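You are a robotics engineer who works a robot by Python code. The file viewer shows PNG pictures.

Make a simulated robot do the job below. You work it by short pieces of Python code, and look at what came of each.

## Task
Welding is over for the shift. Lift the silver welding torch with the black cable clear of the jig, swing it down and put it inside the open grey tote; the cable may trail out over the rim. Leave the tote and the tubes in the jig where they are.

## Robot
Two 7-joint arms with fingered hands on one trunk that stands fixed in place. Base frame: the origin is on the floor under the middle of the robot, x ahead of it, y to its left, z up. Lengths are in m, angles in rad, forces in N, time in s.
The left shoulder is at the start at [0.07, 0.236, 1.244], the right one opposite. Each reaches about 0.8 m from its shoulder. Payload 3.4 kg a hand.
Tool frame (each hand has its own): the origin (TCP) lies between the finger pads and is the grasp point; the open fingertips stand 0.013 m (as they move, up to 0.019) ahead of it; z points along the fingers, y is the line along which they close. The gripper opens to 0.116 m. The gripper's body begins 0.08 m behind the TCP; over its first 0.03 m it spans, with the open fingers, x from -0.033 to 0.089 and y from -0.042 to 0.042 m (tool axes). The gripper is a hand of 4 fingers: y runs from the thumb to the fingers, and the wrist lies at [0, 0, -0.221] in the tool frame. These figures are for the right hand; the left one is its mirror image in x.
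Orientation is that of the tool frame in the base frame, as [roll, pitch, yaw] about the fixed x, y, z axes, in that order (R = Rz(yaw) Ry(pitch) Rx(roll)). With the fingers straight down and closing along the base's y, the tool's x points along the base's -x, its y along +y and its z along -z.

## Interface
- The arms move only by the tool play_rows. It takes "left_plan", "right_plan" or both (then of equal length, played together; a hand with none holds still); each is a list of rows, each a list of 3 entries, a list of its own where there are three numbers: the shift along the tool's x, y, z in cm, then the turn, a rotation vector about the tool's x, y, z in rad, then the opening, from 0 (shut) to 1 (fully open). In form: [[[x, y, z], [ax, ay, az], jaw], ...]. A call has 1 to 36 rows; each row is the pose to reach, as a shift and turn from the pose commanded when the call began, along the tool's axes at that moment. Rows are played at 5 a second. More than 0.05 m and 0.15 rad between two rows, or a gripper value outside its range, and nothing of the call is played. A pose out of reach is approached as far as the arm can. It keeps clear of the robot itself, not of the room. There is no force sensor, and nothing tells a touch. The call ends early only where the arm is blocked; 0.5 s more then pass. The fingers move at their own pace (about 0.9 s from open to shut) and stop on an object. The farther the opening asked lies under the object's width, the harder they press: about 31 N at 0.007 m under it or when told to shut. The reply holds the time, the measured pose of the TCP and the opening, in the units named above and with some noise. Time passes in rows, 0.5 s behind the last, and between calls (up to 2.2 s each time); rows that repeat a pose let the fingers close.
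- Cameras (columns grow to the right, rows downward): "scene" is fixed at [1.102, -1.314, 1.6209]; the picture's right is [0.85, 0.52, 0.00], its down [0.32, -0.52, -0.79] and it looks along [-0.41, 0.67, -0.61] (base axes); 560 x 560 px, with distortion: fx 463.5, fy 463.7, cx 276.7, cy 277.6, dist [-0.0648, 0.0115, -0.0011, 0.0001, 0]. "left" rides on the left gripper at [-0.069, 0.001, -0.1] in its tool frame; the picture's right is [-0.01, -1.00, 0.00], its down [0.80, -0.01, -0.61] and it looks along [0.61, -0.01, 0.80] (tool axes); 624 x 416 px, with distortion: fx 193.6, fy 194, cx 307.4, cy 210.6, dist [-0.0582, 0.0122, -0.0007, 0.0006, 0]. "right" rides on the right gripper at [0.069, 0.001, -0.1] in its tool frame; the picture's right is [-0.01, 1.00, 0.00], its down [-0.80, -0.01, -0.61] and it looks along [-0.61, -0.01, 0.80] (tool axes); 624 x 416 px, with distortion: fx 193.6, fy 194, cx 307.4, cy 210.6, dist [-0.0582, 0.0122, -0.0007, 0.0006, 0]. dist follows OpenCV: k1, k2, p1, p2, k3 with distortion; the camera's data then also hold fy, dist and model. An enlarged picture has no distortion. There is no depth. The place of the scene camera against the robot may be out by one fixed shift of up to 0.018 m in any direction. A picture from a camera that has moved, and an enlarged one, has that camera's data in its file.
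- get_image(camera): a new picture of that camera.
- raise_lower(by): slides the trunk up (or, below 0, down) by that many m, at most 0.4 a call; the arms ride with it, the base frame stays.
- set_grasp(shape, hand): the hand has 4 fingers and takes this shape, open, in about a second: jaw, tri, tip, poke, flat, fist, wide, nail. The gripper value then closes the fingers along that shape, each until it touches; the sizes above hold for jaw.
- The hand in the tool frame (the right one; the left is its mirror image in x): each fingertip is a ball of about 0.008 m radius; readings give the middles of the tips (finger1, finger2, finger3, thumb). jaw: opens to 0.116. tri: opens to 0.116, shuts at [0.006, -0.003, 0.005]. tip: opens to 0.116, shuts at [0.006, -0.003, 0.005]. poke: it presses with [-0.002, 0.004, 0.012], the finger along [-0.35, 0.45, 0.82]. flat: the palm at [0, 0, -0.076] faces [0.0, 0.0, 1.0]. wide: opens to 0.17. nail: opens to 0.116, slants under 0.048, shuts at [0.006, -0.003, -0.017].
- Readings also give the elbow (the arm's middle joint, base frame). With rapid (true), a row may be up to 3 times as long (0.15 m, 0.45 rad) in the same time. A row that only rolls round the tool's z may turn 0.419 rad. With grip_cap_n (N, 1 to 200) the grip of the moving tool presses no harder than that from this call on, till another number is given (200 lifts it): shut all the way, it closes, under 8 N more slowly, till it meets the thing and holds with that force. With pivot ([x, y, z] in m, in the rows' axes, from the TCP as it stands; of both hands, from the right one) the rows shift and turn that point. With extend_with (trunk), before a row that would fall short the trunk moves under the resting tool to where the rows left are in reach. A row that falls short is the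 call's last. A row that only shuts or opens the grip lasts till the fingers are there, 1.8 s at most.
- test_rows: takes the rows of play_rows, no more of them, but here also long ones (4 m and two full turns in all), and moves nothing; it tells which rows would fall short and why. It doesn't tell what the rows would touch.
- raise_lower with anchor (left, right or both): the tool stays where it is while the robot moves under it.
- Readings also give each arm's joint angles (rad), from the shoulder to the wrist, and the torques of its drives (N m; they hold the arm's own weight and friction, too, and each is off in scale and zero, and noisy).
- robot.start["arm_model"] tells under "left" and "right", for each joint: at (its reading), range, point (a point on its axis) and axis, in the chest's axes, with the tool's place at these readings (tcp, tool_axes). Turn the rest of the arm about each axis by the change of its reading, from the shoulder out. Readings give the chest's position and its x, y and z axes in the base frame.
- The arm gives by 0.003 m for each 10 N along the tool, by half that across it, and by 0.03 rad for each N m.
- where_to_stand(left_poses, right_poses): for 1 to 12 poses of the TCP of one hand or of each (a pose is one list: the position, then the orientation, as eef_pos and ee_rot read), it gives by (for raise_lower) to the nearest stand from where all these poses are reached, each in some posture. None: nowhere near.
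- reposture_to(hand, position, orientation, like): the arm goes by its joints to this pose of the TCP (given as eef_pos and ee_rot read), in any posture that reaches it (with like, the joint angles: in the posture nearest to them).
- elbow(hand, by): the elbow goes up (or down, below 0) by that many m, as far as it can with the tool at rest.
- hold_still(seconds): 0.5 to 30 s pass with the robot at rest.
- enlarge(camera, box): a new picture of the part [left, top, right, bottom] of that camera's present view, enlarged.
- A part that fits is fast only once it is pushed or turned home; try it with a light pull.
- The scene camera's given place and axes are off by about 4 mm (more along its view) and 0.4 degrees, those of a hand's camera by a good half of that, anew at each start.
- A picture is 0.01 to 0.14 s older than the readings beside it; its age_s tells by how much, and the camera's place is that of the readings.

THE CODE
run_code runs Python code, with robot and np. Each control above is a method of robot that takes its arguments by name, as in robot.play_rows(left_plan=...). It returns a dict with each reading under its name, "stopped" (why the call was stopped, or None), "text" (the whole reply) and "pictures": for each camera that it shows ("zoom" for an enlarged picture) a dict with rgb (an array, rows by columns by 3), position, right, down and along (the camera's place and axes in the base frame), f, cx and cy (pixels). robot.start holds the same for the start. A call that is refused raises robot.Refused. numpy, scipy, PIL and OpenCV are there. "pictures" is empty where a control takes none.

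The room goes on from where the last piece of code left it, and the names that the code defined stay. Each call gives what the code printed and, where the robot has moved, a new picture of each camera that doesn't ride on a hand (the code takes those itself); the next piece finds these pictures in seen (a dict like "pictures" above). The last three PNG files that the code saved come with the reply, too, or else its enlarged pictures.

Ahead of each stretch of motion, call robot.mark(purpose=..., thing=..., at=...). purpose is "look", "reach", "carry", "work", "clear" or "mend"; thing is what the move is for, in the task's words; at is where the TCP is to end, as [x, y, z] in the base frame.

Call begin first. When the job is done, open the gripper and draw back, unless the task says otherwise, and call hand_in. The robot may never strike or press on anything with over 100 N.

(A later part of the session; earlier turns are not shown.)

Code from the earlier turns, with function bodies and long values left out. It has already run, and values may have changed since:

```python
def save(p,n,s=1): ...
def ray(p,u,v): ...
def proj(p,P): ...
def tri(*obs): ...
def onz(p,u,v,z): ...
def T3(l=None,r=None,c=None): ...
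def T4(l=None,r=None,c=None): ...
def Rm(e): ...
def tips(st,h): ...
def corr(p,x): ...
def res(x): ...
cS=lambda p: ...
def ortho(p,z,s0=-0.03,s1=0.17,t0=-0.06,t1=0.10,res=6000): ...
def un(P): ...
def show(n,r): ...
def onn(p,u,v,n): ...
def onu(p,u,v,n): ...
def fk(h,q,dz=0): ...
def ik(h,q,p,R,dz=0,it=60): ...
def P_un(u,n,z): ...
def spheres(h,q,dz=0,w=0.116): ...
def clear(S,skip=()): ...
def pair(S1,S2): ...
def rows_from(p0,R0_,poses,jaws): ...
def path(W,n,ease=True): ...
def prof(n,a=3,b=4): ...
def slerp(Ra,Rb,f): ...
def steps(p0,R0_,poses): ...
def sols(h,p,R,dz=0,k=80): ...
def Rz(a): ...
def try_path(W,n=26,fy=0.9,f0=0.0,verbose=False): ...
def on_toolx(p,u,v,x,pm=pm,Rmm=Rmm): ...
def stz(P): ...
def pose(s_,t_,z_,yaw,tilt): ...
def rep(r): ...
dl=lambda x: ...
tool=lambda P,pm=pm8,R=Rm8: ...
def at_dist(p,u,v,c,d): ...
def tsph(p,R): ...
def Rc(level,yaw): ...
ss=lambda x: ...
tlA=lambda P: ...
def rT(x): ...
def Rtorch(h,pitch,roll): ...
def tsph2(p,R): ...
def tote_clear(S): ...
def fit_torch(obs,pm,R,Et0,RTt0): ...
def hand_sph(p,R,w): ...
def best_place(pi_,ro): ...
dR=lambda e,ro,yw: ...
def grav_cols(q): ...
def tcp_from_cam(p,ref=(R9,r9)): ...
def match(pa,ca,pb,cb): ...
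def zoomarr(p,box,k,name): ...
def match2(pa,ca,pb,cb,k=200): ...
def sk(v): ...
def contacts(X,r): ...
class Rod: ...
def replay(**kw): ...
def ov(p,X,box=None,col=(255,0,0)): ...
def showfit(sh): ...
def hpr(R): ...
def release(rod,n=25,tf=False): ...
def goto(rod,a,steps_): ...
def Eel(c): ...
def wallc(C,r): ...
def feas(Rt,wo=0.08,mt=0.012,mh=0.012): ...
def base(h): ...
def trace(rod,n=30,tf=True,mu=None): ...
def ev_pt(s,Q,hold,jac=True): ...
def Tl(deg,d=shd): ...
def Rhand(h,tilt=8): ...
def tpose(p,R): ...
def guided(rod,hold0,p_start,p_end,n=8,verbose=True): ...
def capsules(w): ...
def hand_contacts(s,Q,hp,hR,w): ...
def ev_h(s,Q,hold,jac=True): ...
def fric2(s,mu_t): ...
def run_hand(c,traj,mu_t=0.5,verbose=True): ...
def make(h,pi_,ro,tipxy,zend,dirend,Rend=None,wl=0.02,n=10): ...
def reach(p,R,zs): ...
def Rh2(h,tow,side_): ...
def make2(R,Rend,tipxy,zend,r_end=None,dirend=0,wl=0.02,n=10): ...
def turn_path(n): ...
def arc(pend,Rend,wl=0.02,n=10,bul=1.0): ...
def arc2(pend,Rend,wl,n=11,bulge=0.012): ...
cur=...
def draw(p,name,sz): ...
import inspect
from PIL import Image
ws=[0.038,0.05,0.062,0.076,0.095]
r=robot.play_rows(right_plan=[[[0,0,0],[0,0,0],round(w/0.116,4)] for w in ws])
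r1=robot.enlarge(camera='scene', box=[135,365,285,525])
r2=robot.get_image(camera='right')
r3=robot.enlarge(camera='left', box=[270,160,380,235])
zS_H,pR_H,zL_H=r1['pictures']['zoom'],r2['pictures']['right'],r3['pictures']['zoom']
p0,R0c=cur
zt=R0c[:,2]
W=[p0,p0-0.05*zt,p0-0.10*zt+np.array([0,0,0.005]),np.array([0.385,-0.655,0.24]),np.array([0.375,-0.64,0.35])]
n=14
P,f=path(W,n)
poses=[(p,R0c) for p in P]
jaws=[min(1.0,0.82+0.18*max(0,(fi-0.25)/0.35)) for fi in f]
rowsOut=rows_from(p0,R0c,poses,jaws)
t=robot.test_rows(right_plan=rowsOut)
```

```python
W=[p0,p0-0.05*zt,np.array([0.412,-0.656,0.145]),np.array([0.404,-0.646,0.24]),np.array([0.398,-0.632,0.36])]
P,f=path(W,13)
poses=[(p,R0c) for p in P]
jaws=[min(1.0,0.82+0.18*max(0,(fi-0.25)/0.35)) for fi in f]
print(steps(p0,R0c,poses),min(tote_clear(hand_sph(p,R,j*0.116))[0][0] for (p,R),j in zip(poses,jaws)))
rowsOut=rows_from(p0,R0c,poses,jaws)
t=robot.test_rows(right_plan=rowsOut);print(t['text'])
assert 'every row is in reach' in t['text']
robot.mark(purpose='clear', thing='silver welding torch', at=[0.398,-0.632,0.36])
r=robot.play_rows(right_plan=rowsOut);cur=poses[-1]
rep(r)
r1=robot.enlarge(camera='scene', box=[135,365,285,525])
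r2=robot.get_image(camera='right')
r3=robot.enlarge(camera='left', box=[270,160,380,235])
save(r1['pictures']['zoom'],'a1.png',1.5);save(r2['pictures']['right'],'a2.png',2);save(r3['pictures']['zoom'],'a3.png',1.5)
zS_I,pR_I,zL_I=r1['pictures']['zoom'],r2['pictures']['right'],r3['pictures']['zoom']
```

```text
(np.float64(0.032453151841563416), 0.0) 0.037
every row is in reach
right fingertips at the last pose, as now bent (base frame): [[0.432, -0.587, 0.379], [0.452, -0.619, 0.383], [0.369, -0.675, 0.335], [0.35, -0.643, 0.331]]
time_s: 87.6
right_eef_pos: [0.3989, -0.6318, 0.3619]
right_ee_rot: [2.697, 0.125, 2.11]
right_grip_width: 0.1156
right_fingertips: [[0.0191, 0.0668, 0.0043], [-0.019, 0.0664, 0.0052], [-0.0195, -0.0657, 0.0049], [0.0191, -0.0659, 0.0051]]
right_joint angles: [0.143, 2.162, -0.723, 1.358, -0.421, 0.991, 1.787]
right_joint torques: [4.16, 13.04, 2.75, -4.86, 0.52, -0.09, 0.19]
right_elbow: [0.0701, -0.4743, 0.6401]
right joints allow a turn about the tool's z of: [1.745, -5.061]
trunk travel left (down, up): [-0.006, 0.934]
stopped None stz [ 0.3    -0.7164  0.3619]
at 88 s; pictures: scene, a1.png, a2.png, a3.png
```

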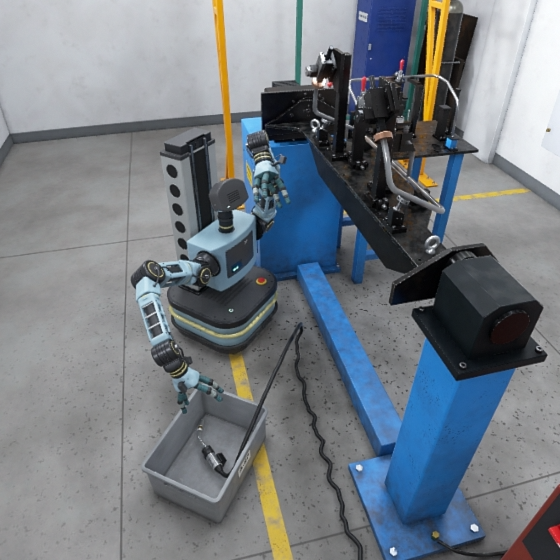

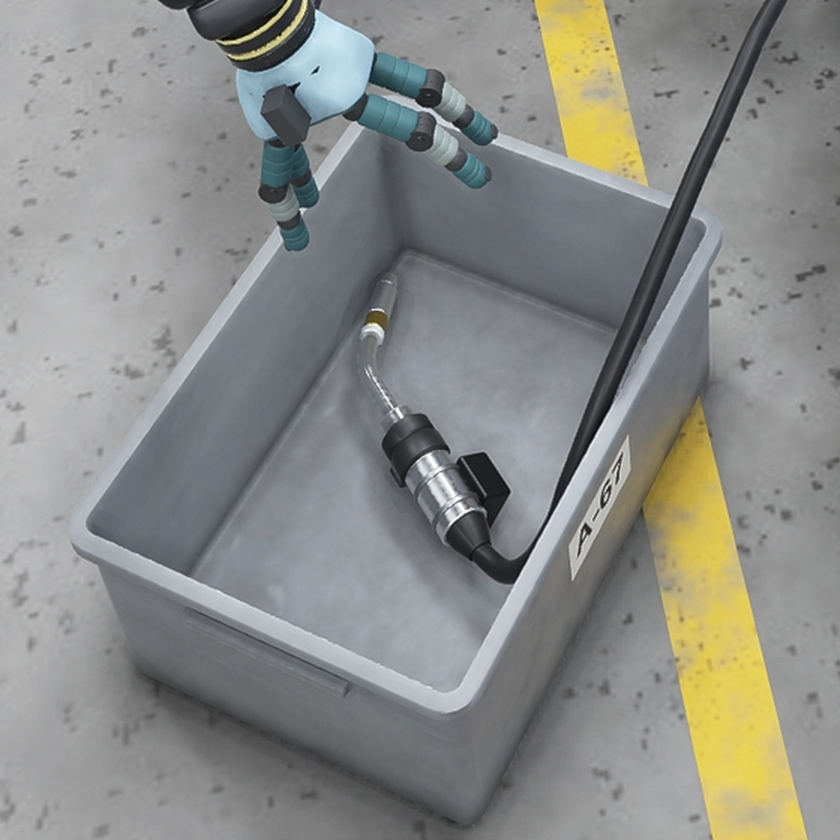

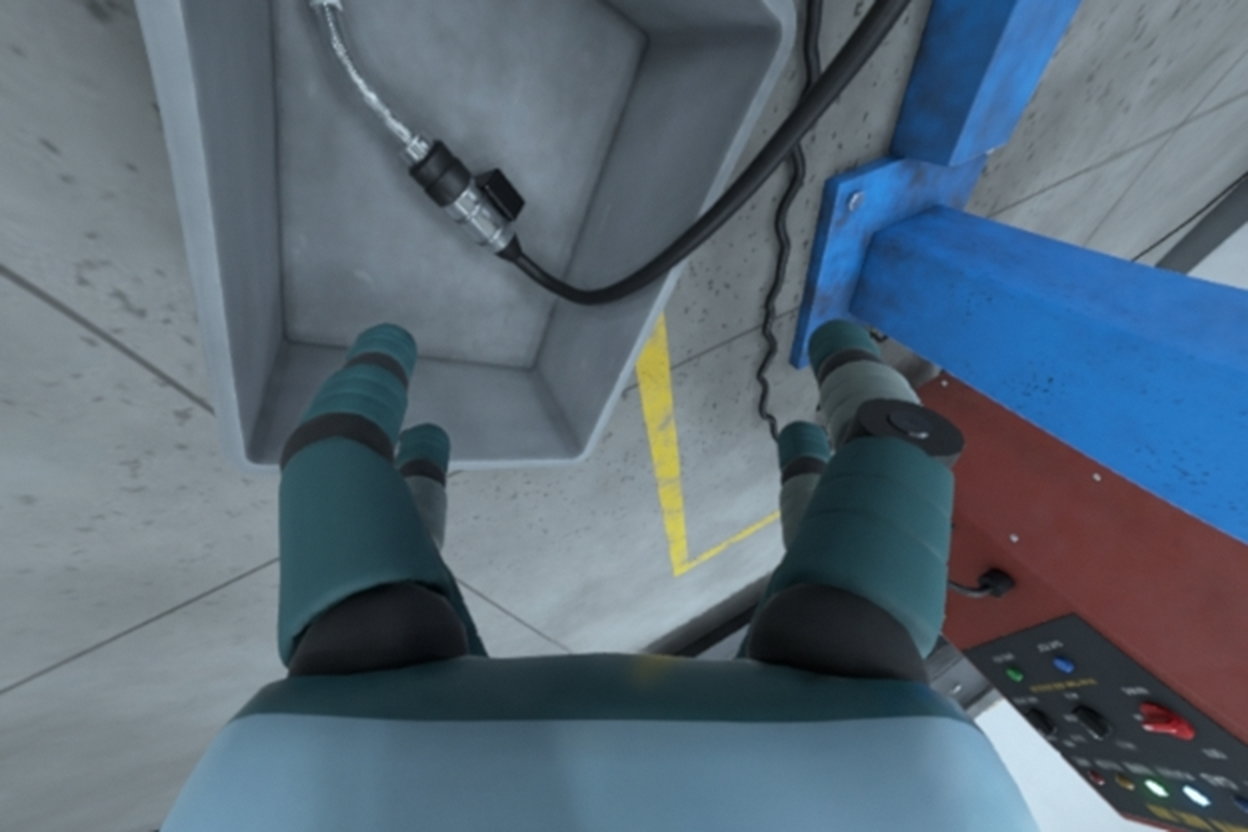

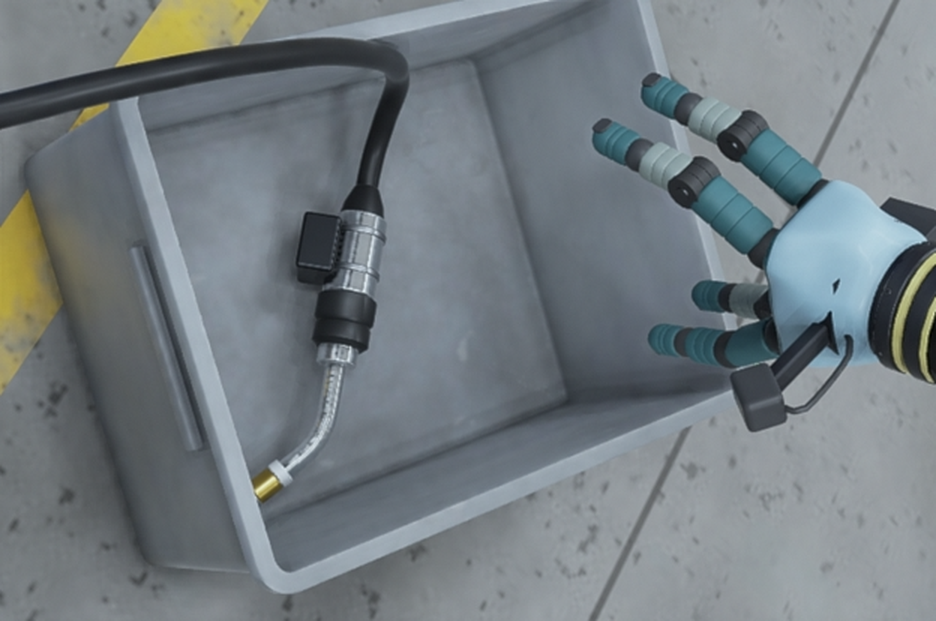

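```python
s0=robot.start['pictures']['scene']['rgb'].astype(np.uint8)
s1=robot.get_image(camera='scene')['pictures']['scene']['rgb'].astype(np.uint8)
def pair(box,k,name):
    a=Image.fromarray(s0).crop(box);b=Image.fromarray(s1).crop(box)
    w,h=a.width*k,a.height*k
    im=Image.new('RGB',(2*w,h));im.paste(a.resize((w,h),Image.LANCZOS),(0,0));im.paste(b.resize((w,h),Image.LANCZOS),(w,0));im.save(name)
pair((290,35,490,265),4,'a1.png')
pair((130,370,290,530),4,'a2.png')
d=np.abs(s0.astype(int)-s1.astype(int)).max(2)
Image.fromarray(np.clip(d*4,0,255).astype(np.uint8)).resize((1120,1120)).save('a3.png')
# torch height by triangulation
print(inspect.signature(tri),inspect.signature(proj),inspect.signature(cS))
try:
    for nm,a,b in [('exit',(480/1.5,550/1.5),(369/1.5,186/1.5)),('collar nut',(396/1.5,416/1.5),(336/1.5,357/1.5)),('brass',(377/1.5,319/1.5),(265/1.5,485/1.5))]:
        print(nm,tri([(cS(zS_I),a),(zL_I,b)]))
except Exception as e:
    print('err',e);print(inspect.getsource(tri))
```

```text
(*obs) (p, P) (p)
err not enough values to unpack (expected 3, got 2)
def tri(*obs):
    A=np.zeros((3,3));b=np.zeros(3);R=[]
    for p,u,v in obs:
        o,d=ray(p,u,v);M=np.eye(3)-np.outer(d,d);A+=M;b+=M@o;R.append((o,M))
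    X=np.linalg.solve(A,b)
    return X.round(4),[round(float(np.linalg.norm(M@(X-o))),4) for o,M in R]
at 88 s; pictures: a1.png, a2.png, a3.png
```

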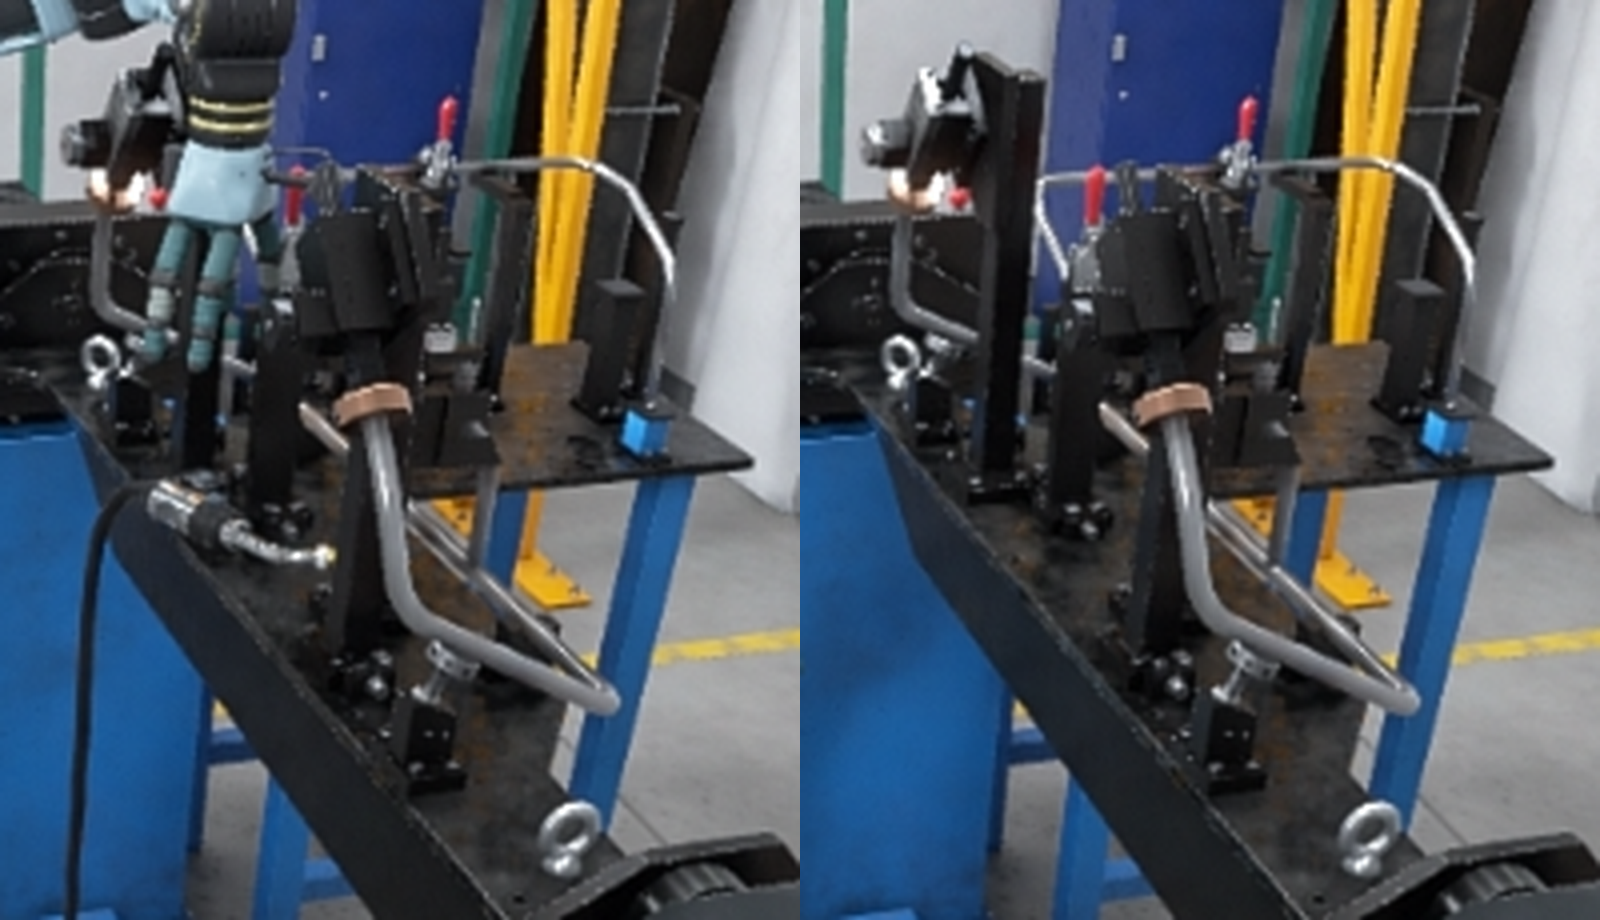

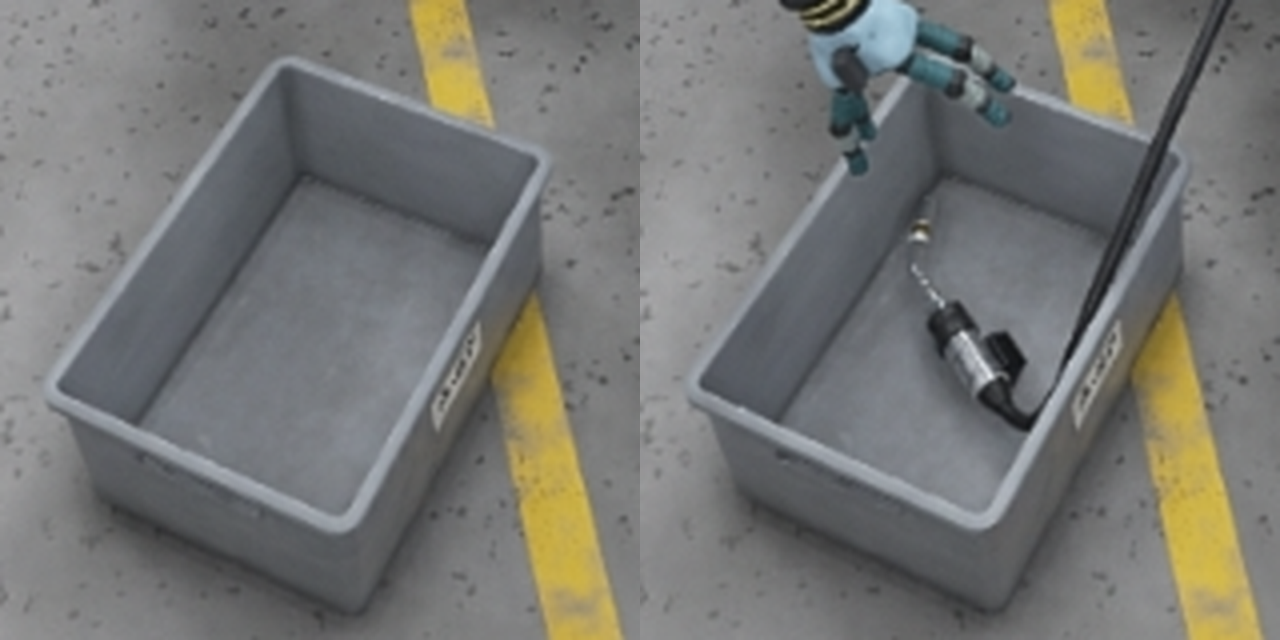

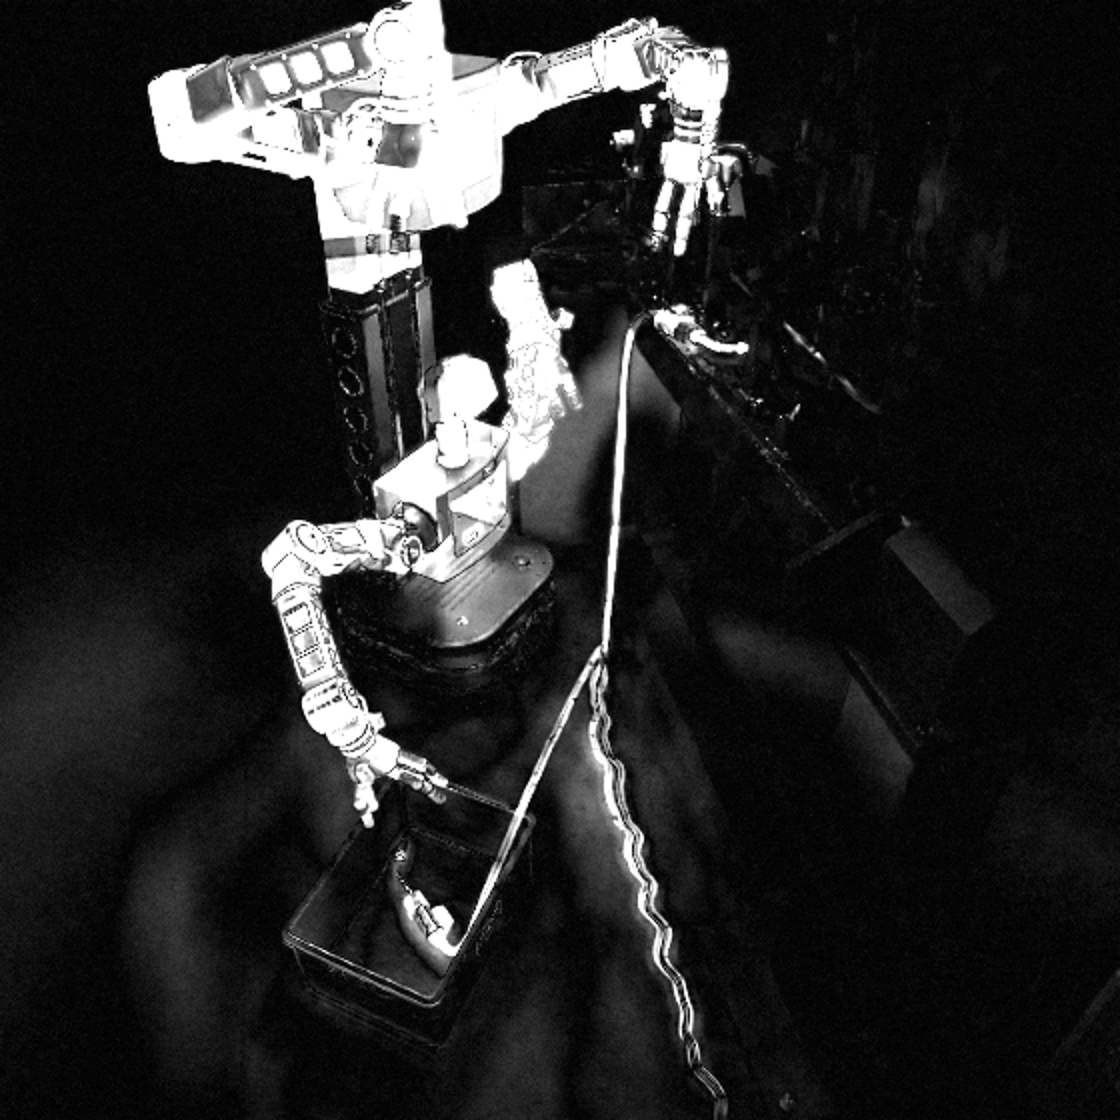

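```python
for nm,a,b in [('cable end',(480/1.5,550/1.5),(369/1.5,186/1.5)),('collar nut',(396/1.5,416/1.5),(336/1.5,357/1.5)),('brass',(377/1.5,319/1.5),(265/1.5,485/1.5))]:
    print(nm,tri((cS(zS_I),*a),(zL_I,*b)))
import cv2
def sh(a,b,box):
    x0,y0,x1,y1=box
    A=cv2.cvtColor(a['rgb'].astype(np.uint8),cv2.COLOR_RGB2GRAY)[y0:y1,x0:x1].astype(np.float32)
    B=cv2.cvtColor(b['rgb'].astype(np.uint8),cv2.COLOR_RGB2GRAY)[y0:y1,x0:x1].astype(np.float32)
    return cv2.phaseCorrelate(A,B)
print(sh(zL_H,zL_I,(165,235,240,340)), sh(zS_H,zS_I,(280,335,345,395)))
```

```text
cable end (array([ 0.4743, -0.6685,  0.045 ]), [0.0041, 0.0041])
collar nut (array([ 0.3614, -0.6182,  0.048 ]), [0.0027, 0.0027])
brass (array([ 0.2881, -0.5551,  0.034 ]), [0.0049, 0.0049])
((0.694986003099828, 0.169275663849497), 0.9280803110570084) ((-0.4791549906420016, 0.21669547639300646), 0.7651466890617653)
at 88 s; pictures: none, as the robot has not moved
```

Request:
hand_in()

```text
Handed in.
```

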